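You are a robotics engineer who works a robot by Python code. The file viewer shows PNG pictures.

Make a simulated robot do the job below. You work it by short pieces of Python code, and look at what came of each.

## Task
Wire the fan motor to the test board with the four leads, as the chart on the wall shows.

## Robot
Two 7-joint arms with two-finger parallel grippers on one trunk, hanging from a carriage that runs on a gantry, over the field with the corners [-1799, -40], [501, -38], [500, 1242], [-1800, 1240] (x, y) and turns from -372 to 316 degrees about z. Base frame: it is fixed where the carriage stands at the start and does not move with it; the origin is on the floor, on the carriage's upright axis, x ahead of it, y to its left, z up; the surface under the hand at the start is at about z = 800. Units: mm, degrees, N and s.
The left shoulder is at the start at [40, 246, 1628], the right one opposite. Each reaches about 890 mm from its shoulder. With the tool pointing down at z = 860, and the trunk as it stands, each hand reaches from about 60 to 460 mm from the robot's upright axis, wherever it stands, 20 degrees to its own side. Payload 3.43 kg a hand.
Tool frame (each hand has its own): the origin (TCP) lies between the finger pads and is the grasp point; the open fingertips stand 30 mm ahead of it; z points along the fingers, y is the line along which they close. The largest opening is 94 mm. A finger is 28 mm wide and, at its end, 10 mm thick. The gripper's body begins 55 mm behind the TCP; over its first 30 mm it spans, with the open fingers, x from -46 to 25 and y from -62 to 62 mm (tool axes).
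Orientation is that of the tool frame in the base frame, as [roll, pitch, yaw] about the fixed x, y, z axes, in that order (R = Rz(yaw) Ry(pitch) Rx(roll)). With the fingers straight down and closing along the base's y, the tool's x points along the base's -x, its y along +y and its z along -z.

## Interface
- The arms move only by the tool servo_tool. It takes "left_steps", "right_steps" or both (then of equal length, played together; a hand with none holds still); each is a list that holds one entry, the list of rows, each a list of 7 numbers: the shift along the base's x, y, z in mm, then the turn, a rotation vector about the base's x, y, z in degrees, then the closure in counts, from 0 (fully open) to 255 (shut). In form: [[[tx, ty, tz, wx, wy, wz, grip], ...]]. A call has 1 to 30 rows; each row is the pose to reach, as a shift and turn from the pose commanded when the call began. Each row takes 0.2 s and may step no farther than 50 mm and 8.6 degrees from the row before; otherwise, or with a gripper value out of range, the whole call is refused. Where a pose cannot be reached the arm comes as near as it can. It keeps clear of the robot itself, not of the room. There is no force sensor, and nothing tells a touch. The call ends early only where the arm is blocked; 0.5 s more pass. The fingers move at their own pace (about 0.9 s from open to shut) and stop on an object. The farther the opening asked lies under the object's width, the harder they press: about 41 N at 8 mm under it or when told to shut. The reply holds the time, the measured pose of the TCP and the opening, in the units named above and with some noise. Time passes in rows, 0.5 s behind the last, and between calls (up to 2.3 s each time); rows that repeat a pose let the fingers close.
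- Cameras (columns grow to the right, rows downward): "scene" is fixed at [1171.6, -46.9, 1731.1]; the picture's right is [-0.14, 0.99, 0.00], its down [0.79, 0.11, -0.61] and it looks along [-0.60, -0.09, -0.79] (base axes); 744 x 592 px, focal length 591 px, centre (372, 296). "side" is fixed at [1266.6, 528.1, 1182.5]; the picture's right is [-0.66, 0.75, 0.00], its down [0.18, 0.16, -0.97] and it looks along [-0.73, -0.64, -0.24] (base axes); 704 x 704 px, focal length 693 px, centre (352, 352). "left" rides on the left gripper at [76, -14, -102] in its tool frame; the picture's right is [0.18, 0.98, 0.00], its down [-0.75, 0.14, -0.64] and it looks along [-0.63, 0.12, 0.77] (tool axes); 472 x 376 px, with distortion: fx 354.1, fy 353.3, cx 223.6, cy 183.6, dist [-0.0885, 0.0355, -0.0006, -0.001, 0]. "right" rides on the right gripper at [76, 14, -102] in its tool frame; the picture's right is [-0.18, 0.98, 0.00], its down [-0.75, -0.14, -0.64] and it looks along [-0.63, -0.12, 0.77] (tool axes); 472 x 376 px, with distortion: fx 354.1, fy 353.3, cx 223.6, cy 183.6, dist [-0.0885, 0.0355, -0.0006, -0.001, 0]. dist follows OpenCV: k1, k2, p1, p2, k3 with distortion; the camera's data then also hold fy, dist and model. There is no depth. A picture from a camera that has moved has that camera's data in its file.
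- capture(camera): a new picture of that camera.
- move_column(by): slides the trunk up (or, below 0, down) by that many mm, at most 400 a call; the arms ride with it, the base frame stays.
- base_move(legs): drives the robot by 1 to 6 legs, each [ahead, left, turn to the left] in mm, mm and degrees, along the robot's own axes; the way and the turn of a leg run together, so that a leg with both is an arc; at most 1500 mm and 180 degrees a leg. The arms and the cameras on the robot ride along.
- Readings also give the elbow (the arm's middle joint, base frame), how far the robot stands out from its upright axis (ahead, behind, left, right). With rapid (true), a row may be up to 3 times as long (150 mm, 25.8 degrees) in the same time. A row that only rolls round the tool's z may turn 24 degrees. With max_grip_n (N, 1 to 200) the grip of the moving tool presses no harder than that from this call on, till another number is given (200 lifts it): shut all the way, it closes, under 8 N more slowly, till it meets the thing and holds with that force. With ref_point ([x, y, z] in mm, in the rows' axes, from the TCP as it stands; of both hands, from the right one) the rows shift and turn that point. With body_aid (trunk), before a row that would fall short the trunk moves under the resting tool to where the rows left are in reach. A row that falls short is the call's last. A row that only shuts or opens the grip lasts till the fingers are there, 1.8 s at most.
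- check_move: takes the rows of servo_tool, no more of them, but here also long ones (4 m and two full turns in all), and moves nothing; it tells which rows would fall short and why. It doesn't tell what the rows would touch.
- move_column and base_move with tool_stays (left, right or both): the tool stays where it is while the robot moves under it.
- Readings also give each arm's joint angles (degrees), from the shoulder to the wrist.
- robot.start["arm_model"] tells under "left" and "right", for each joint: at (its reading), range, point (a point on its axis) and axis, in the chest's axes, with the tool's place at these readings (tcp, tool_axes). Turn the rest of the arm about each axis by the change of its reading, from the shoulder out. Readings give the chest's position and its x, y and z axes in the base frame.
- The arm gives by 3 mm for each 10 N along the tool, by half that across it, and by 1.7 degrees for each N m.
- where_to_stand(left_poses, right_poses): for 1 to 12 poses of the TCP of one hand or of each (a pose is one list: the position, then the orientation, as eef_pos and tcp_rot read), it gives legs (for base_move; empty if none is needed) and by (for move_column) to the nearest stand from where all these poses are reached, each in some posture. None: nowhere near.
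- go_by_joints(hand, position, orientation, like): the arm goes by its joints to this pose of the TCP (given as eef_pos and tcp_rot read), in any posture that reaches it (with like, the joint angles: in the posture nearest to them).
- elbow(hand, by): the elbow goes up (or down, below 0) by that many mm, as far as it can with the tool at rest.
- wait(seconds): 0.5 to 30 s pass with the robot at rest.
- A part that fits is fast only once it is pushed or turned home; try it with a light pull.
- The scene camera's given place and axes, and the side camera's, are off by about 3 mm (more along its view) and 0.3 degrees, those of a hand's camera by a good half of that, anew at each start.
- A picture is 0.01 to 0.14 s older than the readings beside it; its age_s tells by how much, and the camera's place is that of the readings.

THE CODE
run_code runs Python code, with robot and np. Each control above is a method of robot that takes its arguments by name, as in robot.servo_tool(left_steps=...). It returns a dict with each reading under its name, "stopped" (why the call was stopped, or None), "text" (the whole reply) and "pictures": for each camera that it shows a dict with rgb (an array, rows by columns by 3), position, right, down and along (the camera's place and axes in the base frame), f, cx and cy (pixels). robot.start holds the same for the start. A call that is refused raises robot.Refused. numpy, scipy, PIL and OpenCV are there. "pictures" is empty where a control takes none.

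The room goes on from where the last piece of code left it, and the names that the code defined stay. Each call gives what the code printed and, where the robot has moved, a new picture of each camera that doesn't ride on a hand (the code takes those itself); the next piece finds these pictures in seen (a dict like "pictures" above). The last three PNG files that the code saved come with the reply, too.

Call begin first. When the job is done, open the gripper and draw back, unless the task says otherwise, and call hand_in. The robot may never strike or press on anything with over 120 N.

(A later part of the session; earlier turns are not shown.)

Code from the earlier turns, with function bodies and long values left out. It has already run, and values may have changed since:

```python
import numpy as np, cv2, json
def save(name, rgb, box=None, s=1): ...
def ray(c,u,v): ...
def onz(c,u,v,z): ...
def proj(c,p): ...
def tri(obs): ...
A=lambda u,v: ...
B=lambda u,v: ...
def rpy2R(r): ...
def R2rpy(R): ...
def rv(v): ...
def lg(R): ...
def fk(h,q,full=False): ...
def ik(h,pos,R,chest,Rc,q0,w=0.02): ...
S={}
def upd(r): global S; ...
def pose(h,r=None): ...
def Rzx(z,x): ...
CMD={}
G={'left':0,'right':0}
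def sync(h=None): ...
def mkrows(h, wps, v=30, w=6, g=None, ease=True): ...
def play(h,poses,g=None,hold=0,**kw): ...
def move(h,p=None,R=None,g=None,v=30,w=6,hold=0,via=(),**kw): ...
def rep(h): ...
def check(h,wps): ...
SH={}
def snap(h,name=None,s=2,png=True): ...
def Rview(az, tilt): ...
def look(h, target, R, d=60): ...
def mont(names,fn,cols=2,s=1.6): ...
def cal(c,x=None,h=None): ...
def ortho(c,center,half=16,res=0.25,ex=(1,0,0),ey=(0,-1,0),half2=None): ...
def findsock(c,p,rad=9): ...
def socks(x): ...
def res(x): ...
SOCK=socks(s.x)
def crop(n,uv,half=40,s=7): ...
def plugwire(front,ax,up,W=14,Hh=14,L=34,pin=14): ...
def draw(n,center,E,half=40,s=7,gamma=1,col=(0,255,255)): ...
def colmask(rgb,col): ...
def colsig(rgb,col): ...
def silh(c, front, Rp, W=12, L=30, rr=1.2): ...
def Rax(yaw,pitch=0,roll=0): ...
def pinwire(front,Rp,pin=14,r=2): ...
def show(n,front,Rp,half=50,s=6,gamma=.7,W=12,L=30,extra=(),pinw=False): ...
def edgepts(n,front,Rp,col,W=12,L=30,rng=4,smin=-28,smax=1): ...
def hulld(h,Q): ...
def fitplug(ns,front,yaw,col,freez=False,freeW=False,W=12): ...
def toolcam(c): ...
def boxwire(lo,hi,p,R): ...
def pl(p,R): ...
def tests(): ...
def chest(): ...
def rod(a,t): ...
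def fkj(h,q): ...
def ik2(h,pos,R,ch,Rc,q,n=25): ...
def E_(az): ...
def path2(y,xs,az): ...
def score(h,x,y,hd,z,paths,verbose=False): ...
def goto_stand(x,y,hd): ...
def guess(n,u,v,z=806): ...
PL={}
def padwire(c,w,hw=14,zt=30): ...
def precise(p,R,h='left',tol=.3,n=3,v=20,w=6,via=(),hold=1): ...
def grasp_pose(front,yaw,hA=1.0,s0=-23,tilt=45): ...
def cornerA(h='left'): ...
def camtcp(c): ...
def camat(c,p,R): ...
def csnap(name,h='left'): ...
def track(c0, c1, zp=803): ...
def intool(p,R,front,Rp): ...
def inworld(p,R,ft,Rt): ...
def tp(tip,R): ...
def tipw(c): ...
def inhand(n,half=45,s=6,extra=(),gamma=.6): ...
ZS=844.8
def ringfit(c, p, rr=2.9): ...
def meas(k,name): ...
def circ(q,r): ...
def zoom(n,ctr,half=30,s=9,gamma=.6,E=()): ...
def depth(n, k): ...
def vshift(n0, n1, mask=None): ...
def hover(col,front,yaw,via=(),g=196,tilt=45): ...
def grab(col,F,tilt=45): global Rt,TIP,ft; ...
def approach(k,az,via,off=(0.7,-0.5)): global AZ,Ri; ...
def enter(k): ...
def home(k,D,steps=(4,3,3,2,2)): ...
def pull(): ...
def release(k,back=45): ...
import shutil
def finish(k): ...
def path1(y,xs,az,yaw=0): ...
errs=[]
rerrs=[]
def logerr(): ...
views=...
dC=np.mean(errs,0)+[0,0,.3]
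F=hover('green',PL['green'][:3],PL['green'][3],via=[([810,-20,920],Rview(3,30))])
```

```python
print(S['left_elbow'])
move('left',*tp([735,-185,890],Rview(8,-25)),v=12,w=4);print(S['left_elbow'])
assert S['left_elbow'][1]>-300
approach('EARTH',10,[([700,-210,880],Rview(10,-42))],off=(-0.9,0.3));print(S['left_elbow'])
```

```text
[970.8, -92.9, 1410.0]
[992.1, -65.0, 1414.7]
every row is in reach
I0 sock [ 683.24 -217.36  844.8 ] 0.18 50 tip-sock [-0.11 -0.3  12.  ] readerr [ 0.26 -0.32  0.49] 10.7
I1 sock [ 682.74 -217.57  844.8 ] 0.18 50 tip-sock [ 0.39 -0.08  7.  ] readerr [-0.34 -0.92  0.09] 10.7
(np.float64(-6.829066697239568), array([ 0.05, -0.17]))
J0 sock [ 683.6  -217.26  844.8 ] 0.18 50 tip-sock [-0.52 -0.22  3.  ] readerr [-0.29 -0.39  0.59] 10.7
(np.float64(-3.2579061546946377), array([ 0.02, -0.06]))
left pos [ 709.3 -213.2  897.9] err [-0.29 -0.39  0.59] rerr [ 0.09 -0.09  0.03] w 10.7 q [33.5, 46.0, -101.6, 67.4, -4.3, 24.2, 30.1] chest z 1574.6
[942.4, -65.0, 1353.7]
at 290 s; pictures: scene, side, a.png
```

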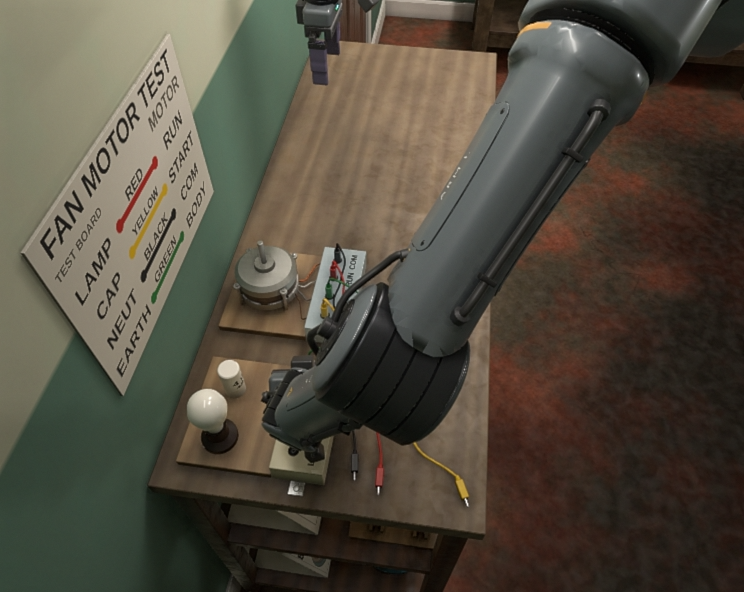

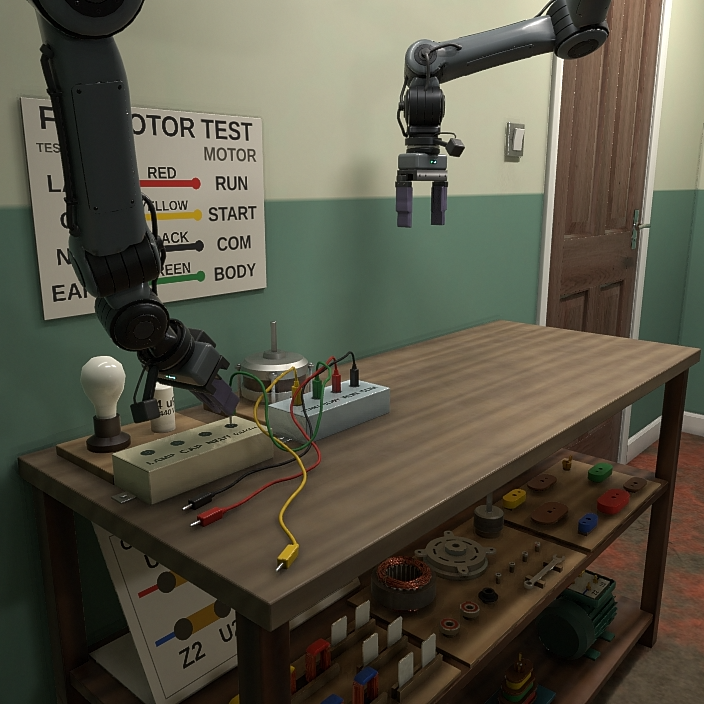

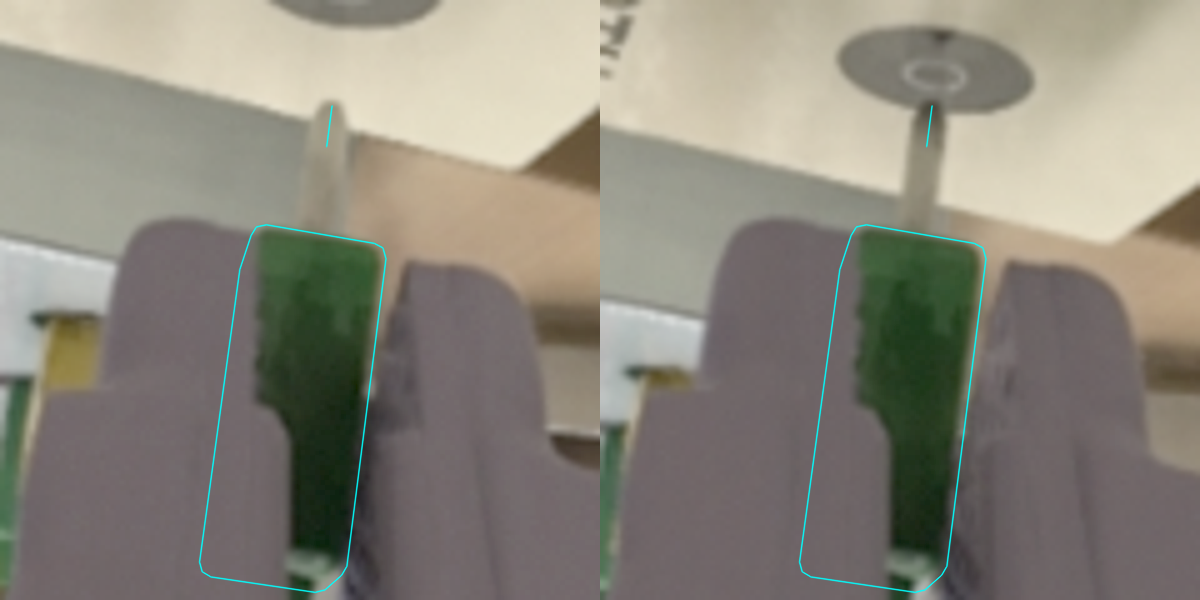

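```python
D=finish('EARTH')
```

```text
J1 sock [ 683.25 -217.17  844.8 ] 0.18 50 tip-sock [-0.17 -0.31  0.  ] readerr [ 0.01 -0.49 -0.61] 10.7
   cmd depth -0.0 seen (np.float64(-0.107704017845208), array([ 0.07, -0.25]))
J2 sock [ 684.96 -217.02  844.8 ] 0.1 50 tip-sock [-1.88 -0.46 -3.  ] readerr [-1.29  0.31  0.19] 10.7
   cmd depth 3.0 seen (np.float64(2.1765006163027465), array([-0.02,  0.06]))
J3 sock [ 686.28 -216.66  844.8 ] 0.08 50 tip-sock [-3.2  -0.82 -5.5 ] readerr [-0.09 -0.49  0.49] 10.7
   cmd depth 5.5 seen (np.float64(4.135793947500474), array([-0.02,  0.07]))
cmd 9.5 seen 7.51 (np.float64(3.37), 23) [0.01 0.51 1.69] 10.7
cmd 12.5 seen 9.48 (np.float64(1.97), 28) [ 1.71 -0.79  3.09] 10.7
cmd 15.5 seen 11.91 (np.float64(2.43), 30) [ 1.31 -1.09  3.59] 10.7
cmd 17.5 seen 13.51 (np.float64(1.6), 32) [ 1.71 -0.99  2.79] 10.7
cmd 19.5 seen 13.74 (np.float64(0.23), 36) [ 1.91 -1.09  4.69] 10.7
pull (np.float64(-0.8), 36) [ 0.61  0.11 -0.11]
again (np.float64(-0.12), 36) [-0.09  0.01  5.19]
at 298 s; pictures: scene, side, c.png, a.png
```

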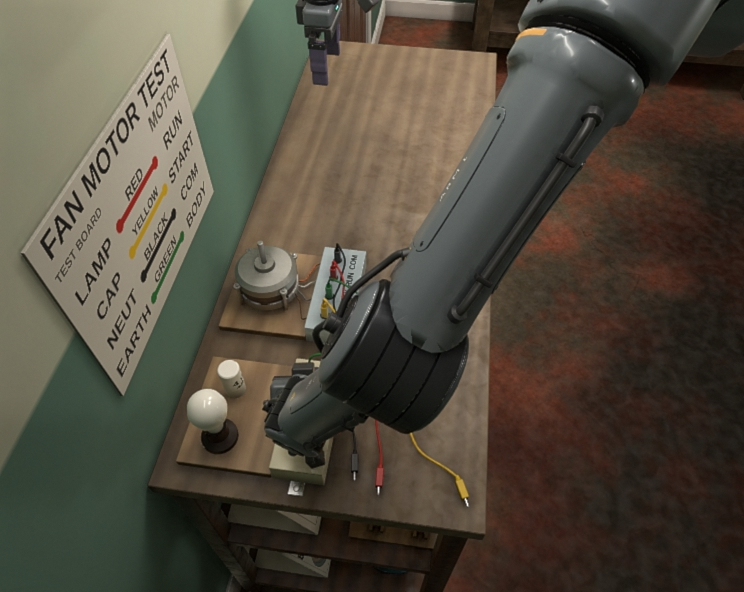

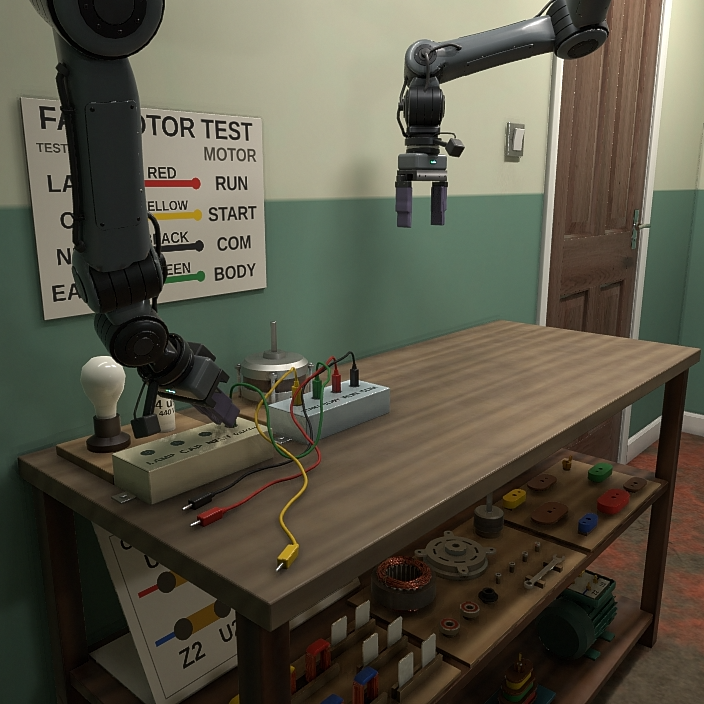

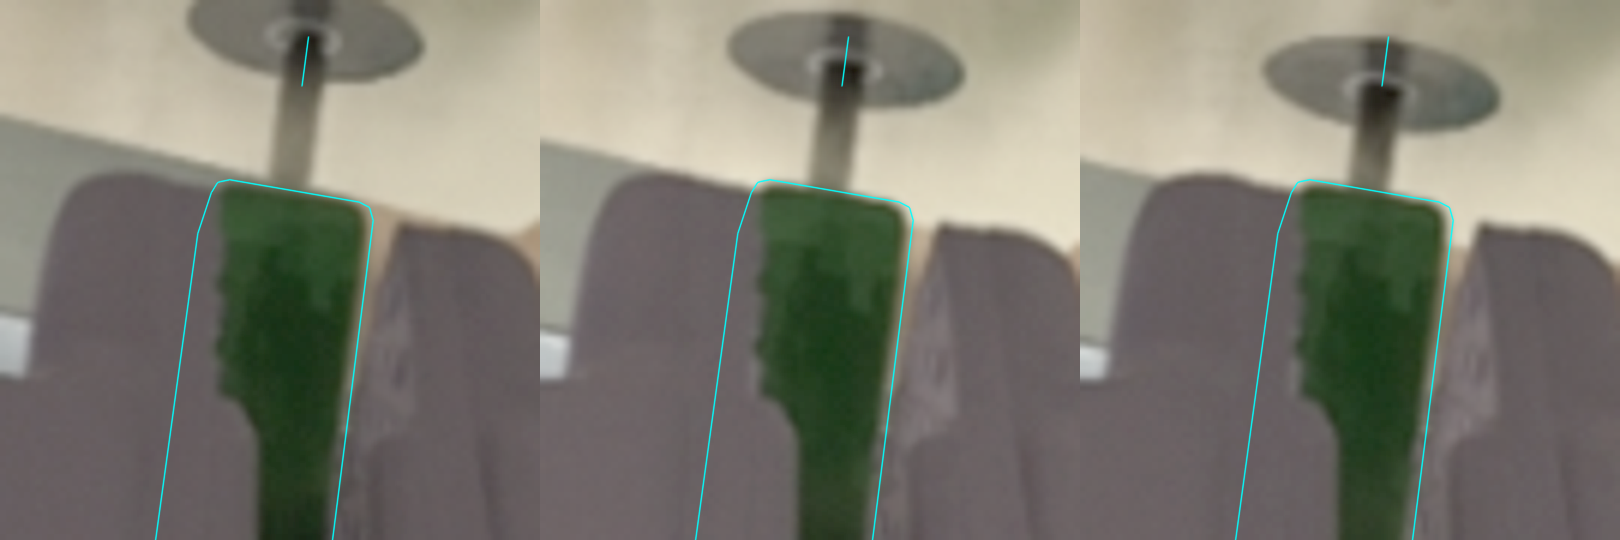

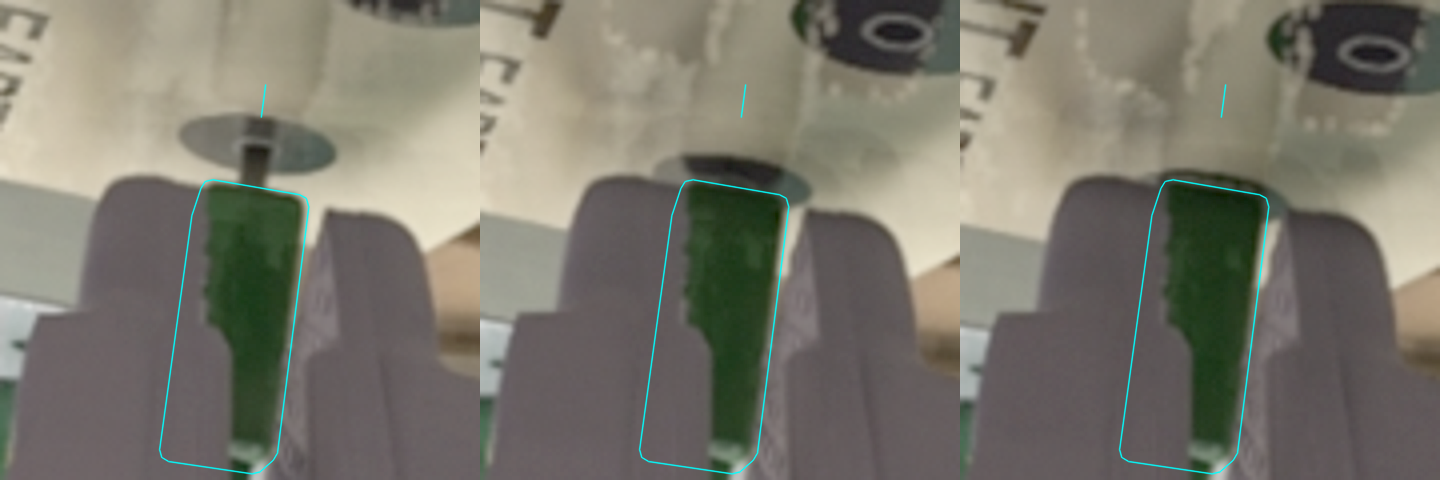

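```python
release('EARTH')
move('left',[800,-150,960],Rview(8,-15),v=20,w=5)
print(S['left_elbow'])
F=hover('black',PL['black'][:3],PL['black'][3],via=[([815,-120,930],Rview(7,25))])
print(S['left_elbow'])
```

```text
[1019.2, -42.8, 1444.7]
hover (array([ 826.09, -119.63,  806.5 ,    6.26,   12.  ]), np.float64(0.9899439458403252), 66)
hover2 (array([ 824.45, -120.77,  806.5 ,    9.  ,   12.  ]), np.float64(0.6974398878274202), 66)
left pos [ 792.4 -124.2  848.9] err [ 0.62 -0.8   0.99] rerr [ 0.15 -0.08  0.38] w 22.0 q [33.3, 10.5, -109.1, 40.3, -70.1, -46.6, 62.1] chest z 1573.7
[753.9, -97.8, 1283.7]
at 309 s; pictures: scene, side, b.png, a.png
```

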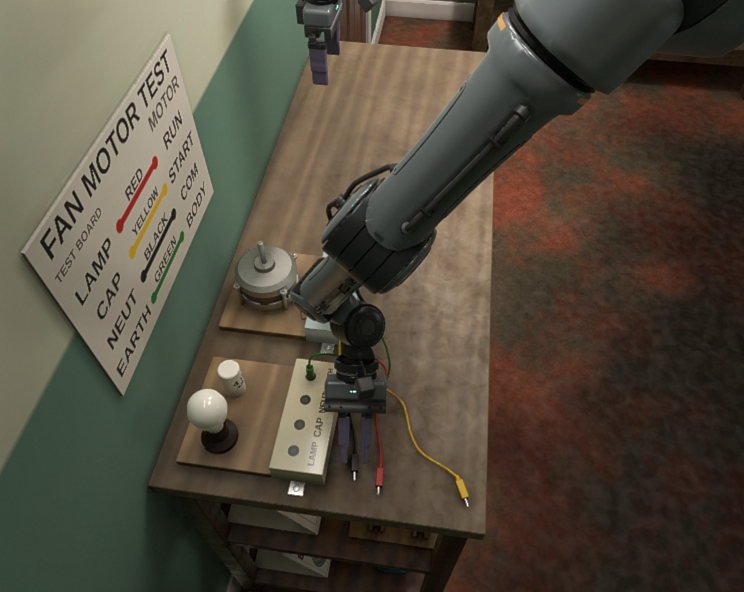

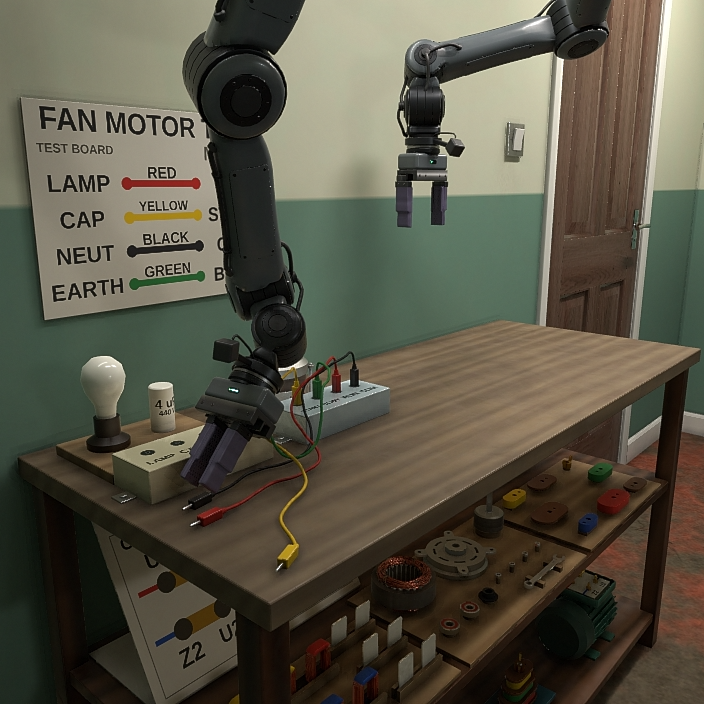

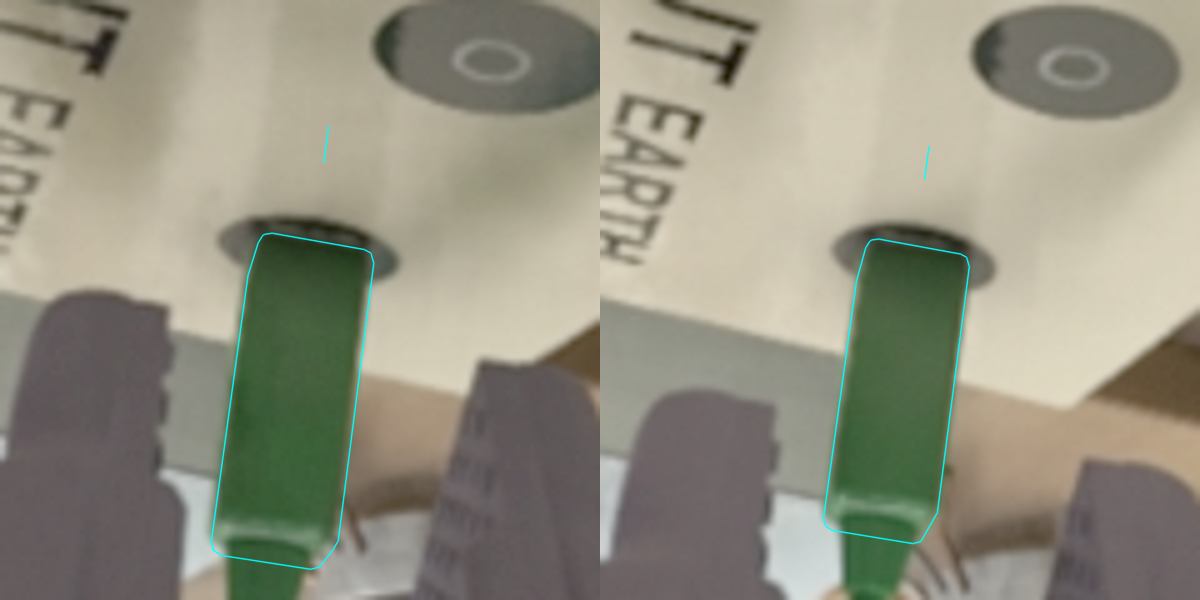

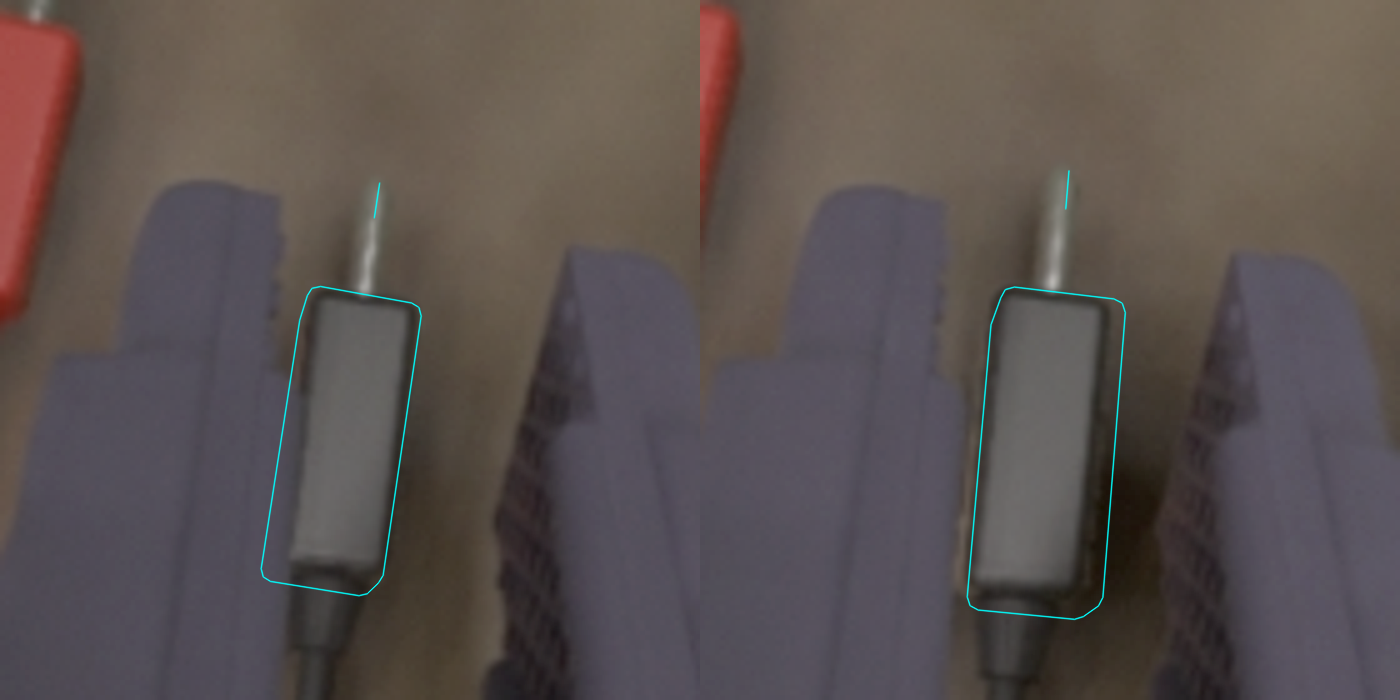

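```python
F=np.array([824.8,-120.3,806.5,7.8,12])
grab('black',F)
save('b.png',snap('side')['rgb'],(130,330,400,560),4)
```

```text
G0 (array([ 825.72, -119.97,  806.  ,    9.82,   11.3 ]), np.float64(0.6222159118808402), 100)
ft [ 6.19  0.   44.25] B above face 4.5552748105222
left pos [ 790.  -127.2  857.3] err [-0.41 -2.19 -0.61] rerr [ 0.01 -0.1   0.  ] w 10.5 q [34.0, 11.4, -107.4, 42.4, -72.9, -47.2, 64.3] chest z 1573.7
at 313 s; pictures: scene, side, a.png, b.png
```

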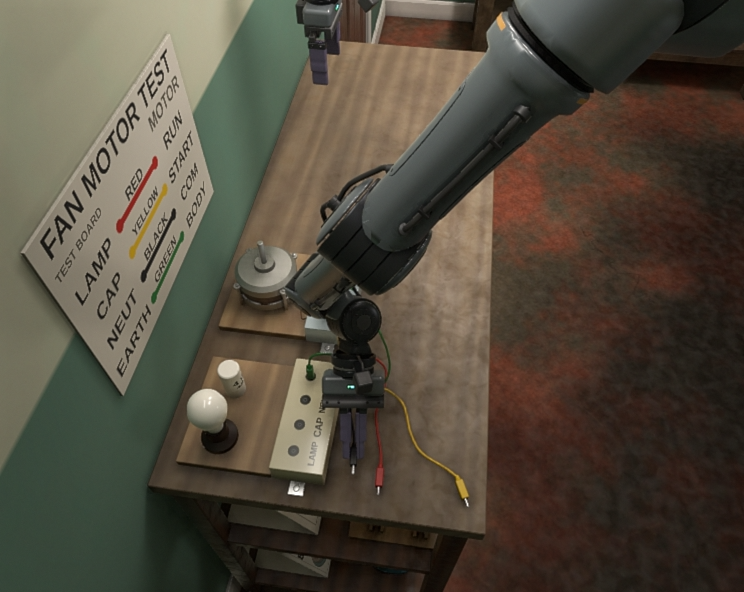

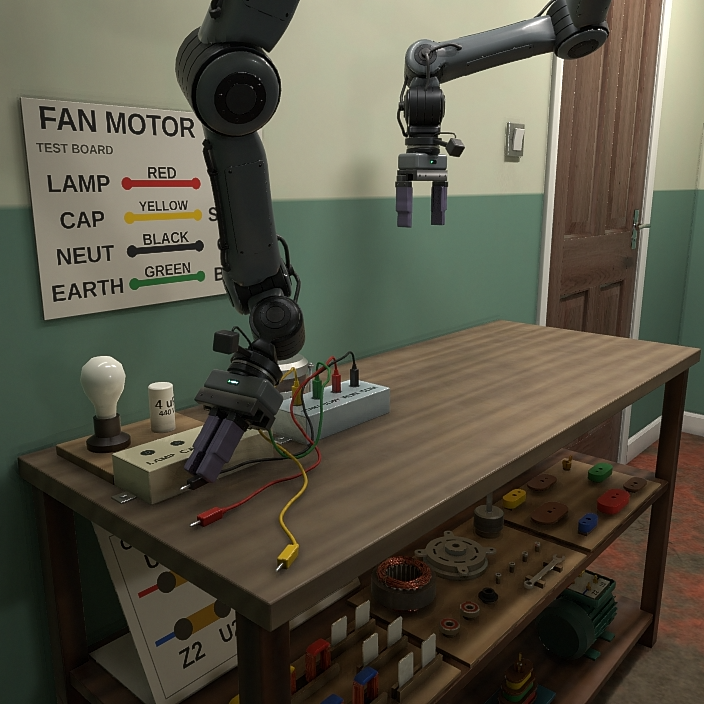

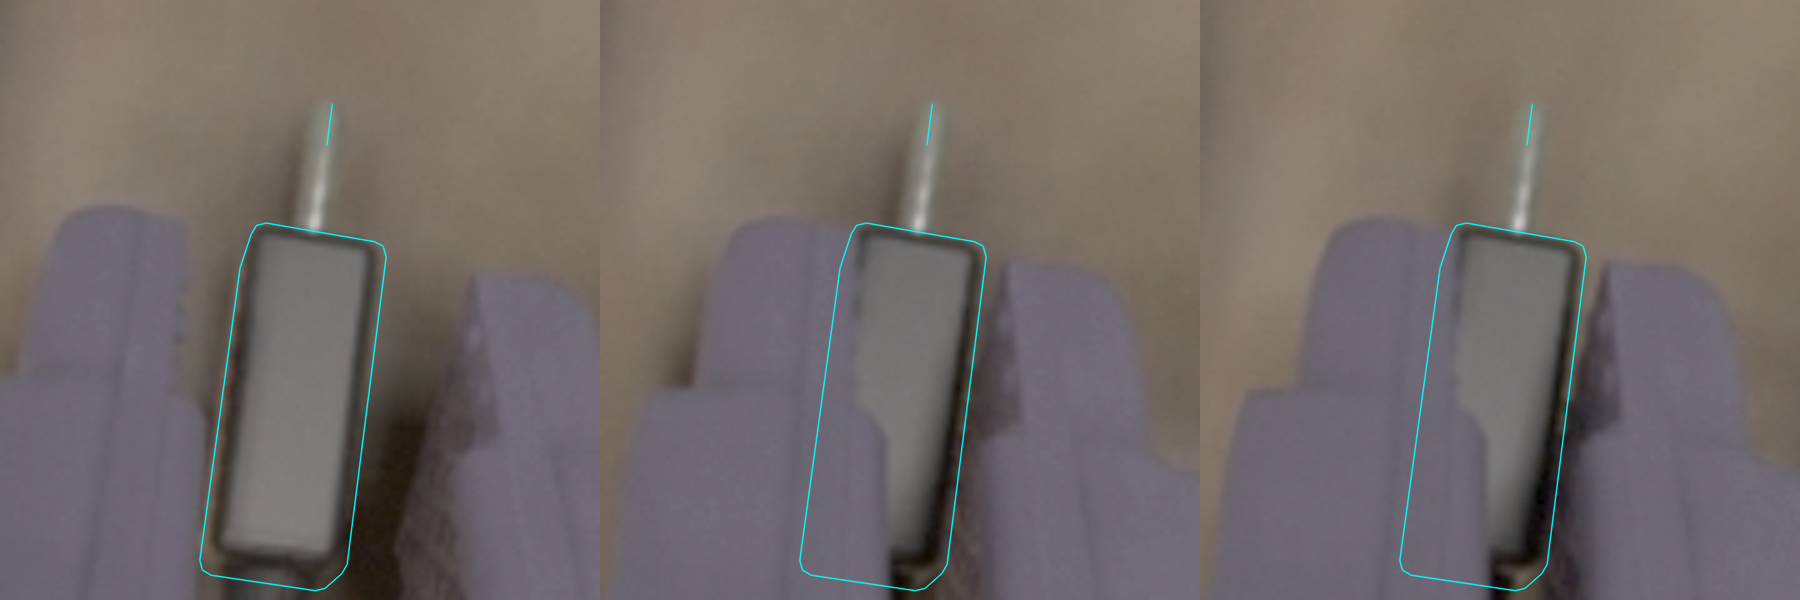

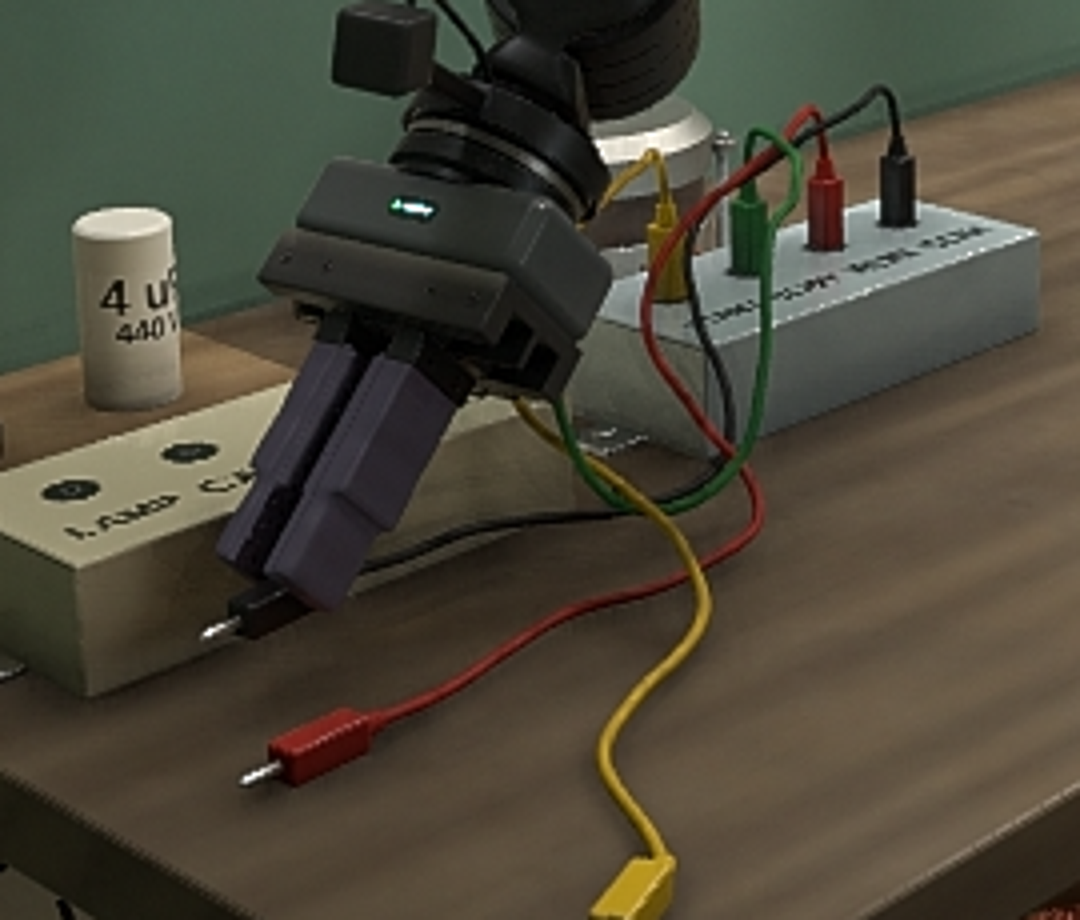

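```python
approach('NEUT',10,[([815,-120,862],Rview(7,35)),([780,-145,885],Rview(8,0)),([748,-205,880],Rview(10,-40))],off=(-0.6,0.3))
save('b.png',snap('side')['rgb'],(130,330,400,560),4)
```

```text
every row is in reach
I0 sock [ 728.31 -217.35  844.8 ] 0.1 50 tip-sock [ 0.12 -0.25 12.  ] readerr [ 1.76 -0.87  0.03] 10.5
I1 sock [ 728.91 -216.96  844.8 ] 0.07 50 tip-sock [-0.48 -0.64  7.  ] readerr [ 1.56 -0.07  0.83] 10.5
(np.float64(-7.310356038216582), array([ 0.13, -0.47]))
J0 sock [ 729.41 -216.74  844.8 ] 0.1 50 tip-sock [-1.11 -0.39  3.  ] readerr [ 1.6  -1.34  0.93] 10.5
(np.float64(-3.543249946121591), array([ 0.02, -0.08]))
left pos [ 756.4 -213.8  898.4] err [ 1.6  -1.34  0.93] rerr [ 0.02 -0.1   0.3 ] w 10.5 q [32.4, 48.4, -100.2, 64.1, -5.0, 29.6, 28.5] chest z 1574.1
at 321 s; pictures: scene, side, a.png, b.png
```

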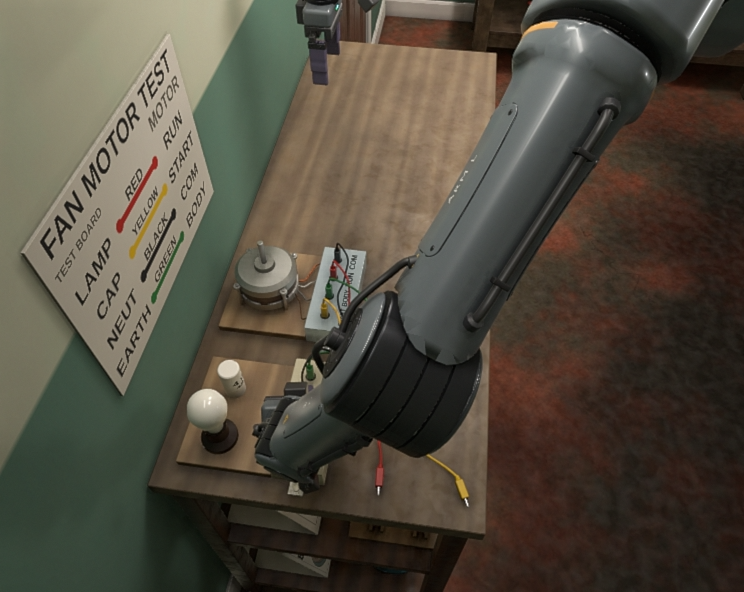

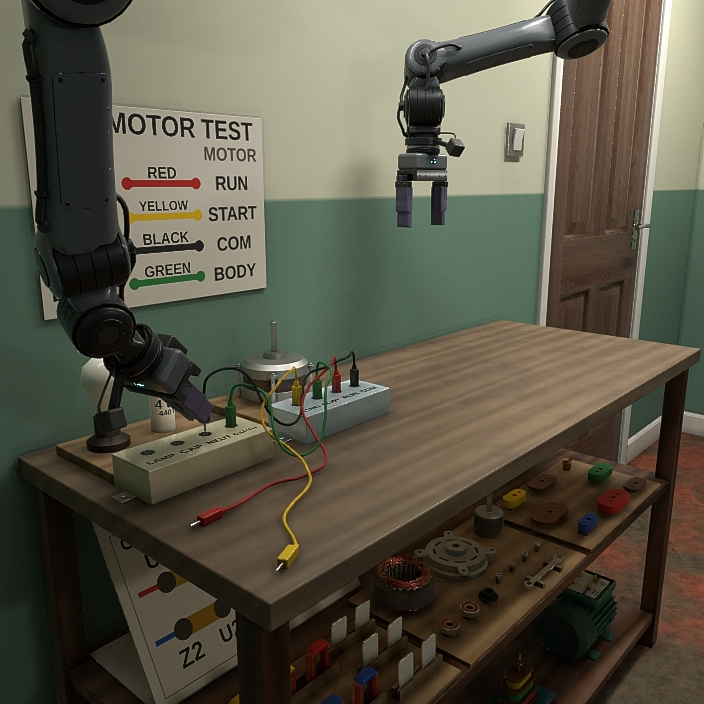

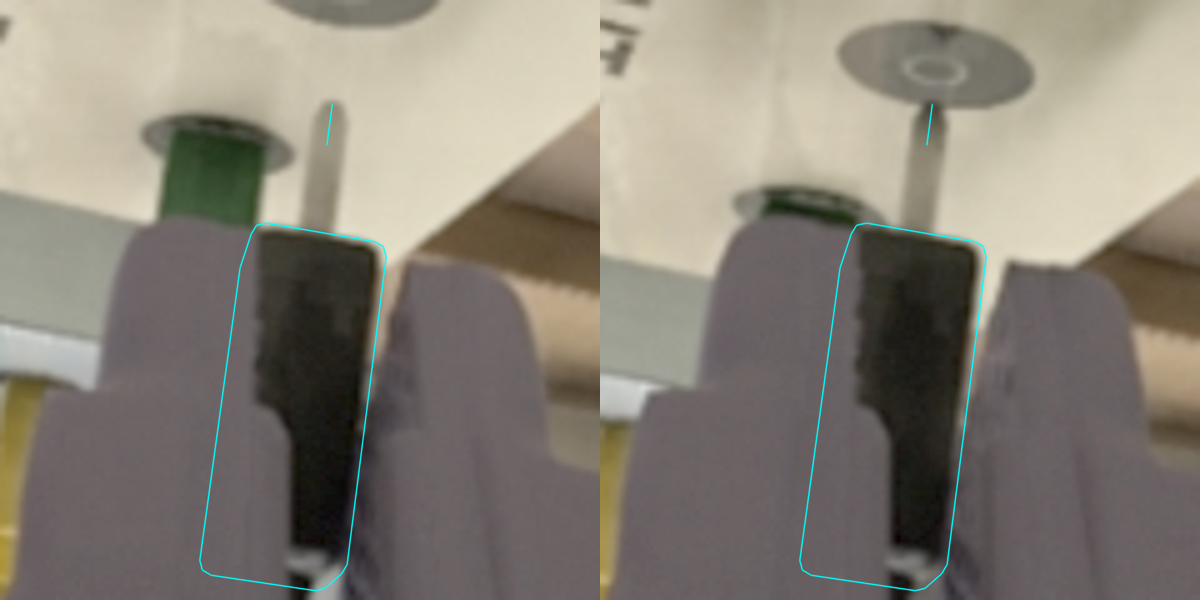

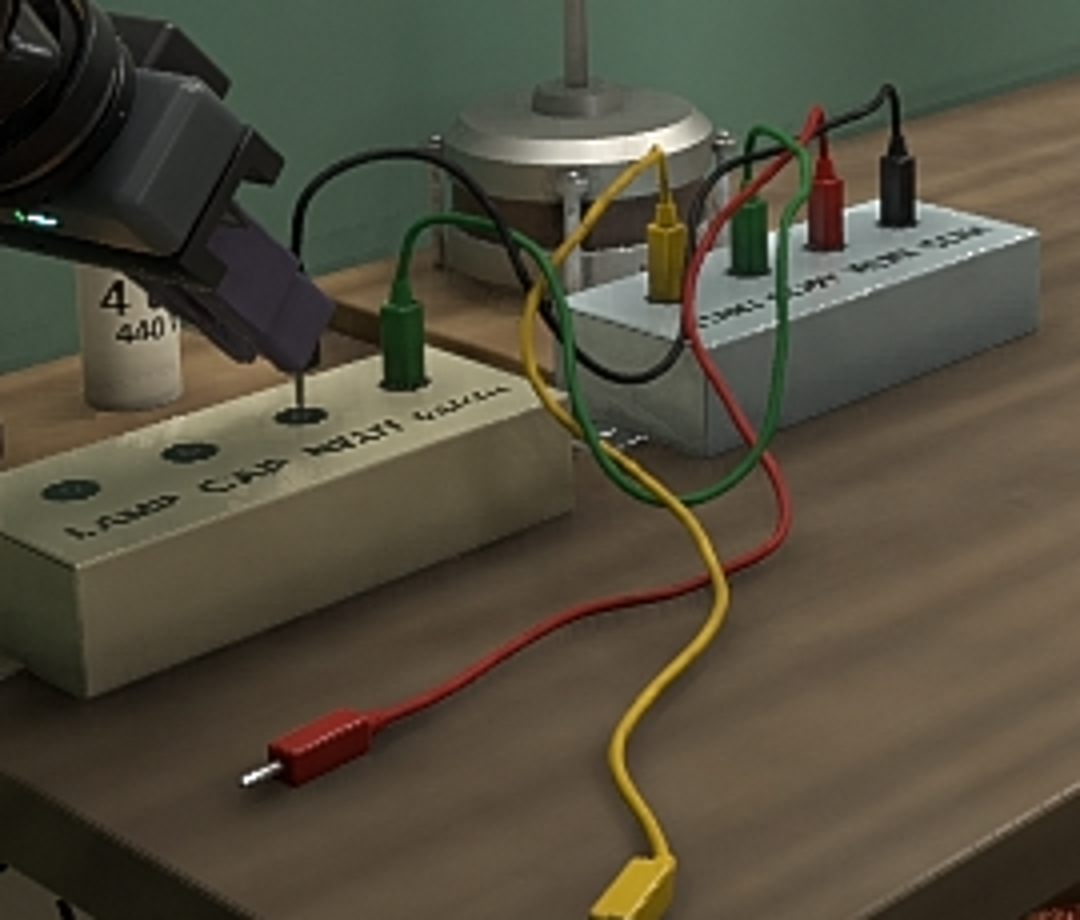

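```python
move('left',CMD['left'][0]+[-.4,0,0],hold=0);meas('NEUT','J0')
D=finish('NEUT')
```

```text
J0 sock [ 728.98 -216.76  844.8 ] 0.16 50 tip-sock [-1.08 -0.37  3.  ] readerr [ 2.   -1.34  0.93] 10.5
J1 sock [ 728.45 -217.03  844.8 ] 0.17 50 tip-sock [-0.55 -0.1   0.  ] readerr [ 0.9  -0.74 -0.07] 10.5
   cmd depth -0.0 seen (np.float64(-0.2458978813168642), array([-0.01,  0.05]))
J2 sock [ 729.43 -216.91  844.8 ] 0.08 50 tip-sock [-1.53 -0.22 -3.  ] readerr [ 2.   -0.44  1.03] 10.5
   cmd depth 3.0 seen (np.float64(2.3456452836019253), array([-0.06,  0.19]))
J3 sock [ 730.48 -216.6   844.8 ] 0.08 50 tip-sock [-2.58 -0.53 -5.5 ] readerr [ 1.6  -0.14  0.43] 10.5
   cmd depth 5.5 seen (np.float64(4.41747410930077), array([-0.05,  0.18]))
cmd 9.5 seen 7.35 (np.float64(2.93), 25) [ 1.9  -1.04  2.03] 10.5
cmd 12.5 seen 9.06 (np.float64(1.71), 27) [0.8  0.96 3.03] 10.5
cmd 15.5 seen 11.86 (np.float64(2.8), 28) [0.2  0.16 3.83] 10.5
cmd 17.5 seen 13.63 (np.float64(1.77), 27) [0.7  0.06 4.23] 10.5
cmd 19.5 seen 13.82 (np.float64(0.19), 28) [0.9  0.06 6.13] 10.5
pull (np.float64(-0.84), 30) [ 1.3  -0.74 -2.17]
again (np.float64(-0.05), 30) [ 1.4  -0.74  5.63]
at 330 s; pictures: scene, side, c.png, a.png
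```

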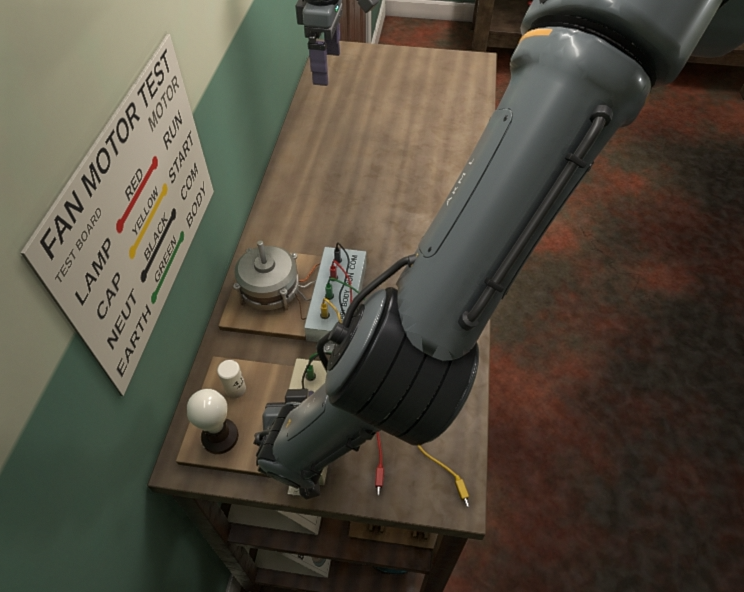

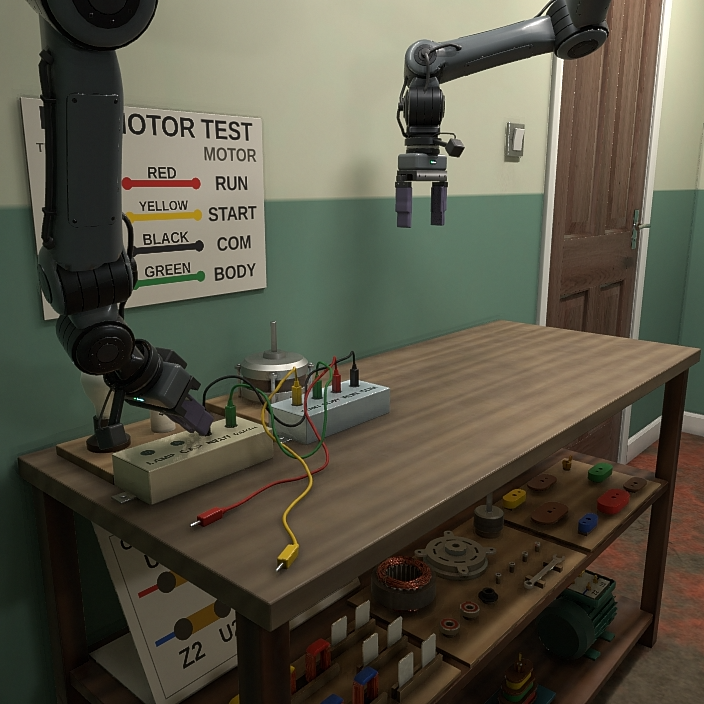

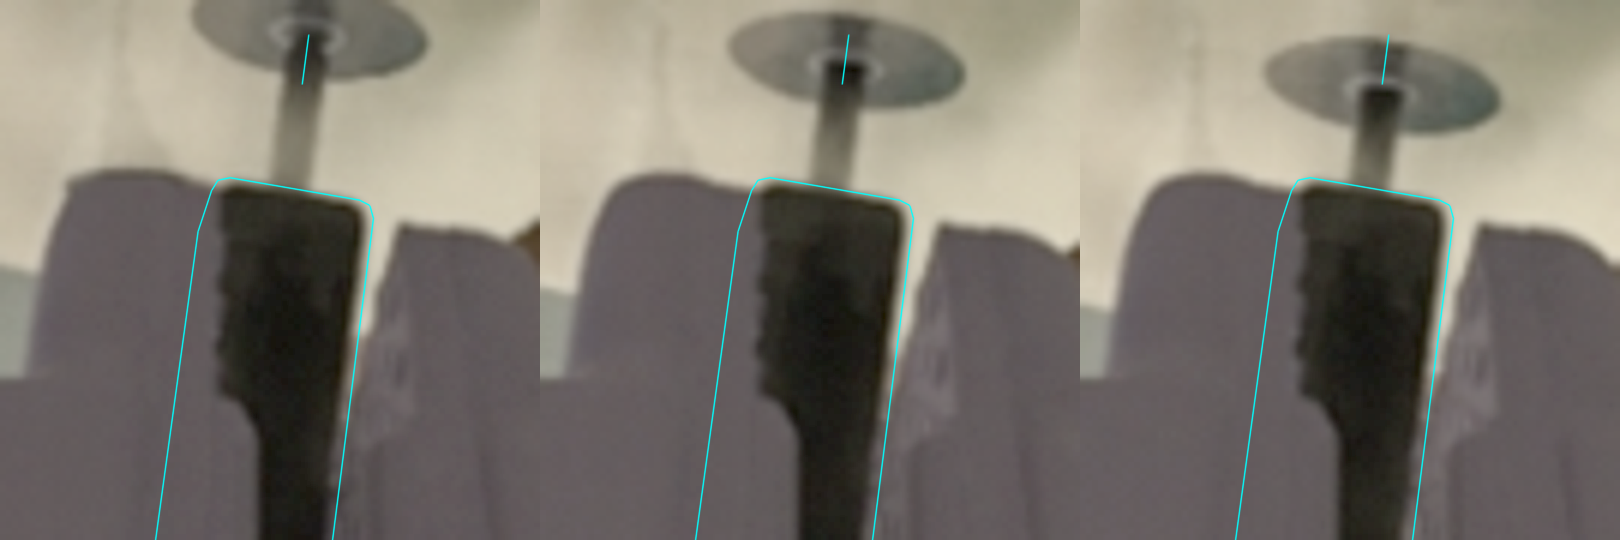

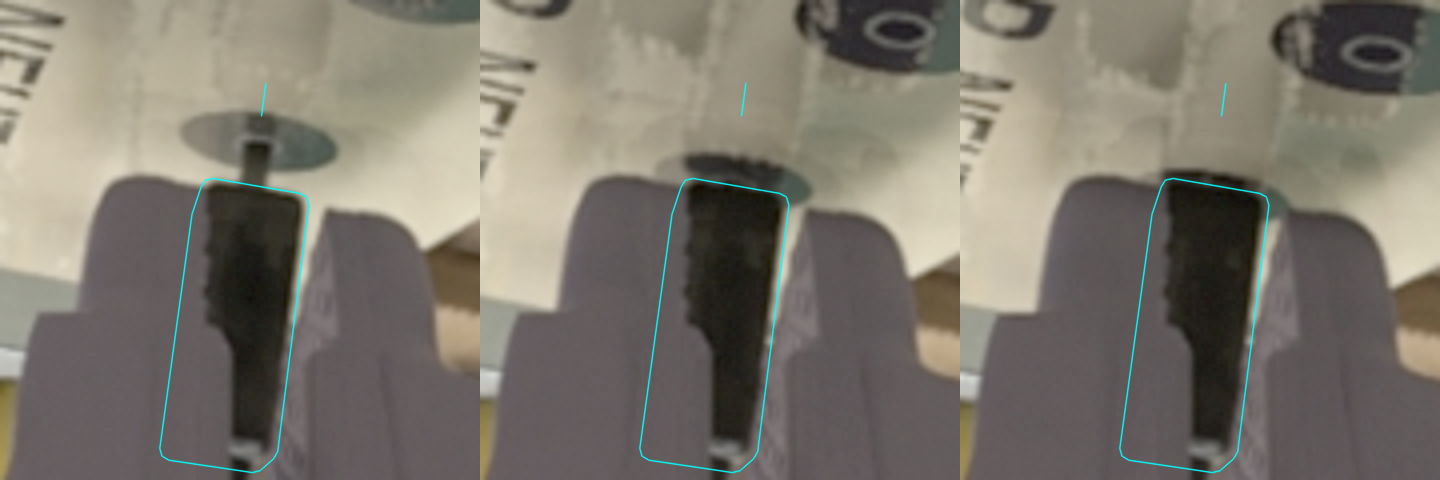

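```python
release('NEUT')
move('left',[830,-120,965],Rview(12,-15),v=20,w=5)
F=hover('yellow',PL['yellow'][:3],PL['yellow'][3],via=[([825,30,930],Rview(22,25))])
print(S['left_elbow'])
```

```text
hover (array([842.47,  58.18, 806.5 ,  22.63,  12.  ]), np.float64(0.8276211147703136), 80)
hover2 (array([842.52,  58.46, 806.5 ,  23.43,  11.76]), np.float64(2.22752417537179), 114)
left pos [810.2  44.1 847.3] err [-0.41 -0.8  -0.61] rerr [-0.07 -0.03 -0.  ] w 21.9 q [21.7, 21.4, -103.2, 57.6, -74.1, -50.4, 85.5] chest z 1572.8
[819.9, -37.2, 1265.7]
at 341 s; pictures: scene, side, b.png, a.png
```

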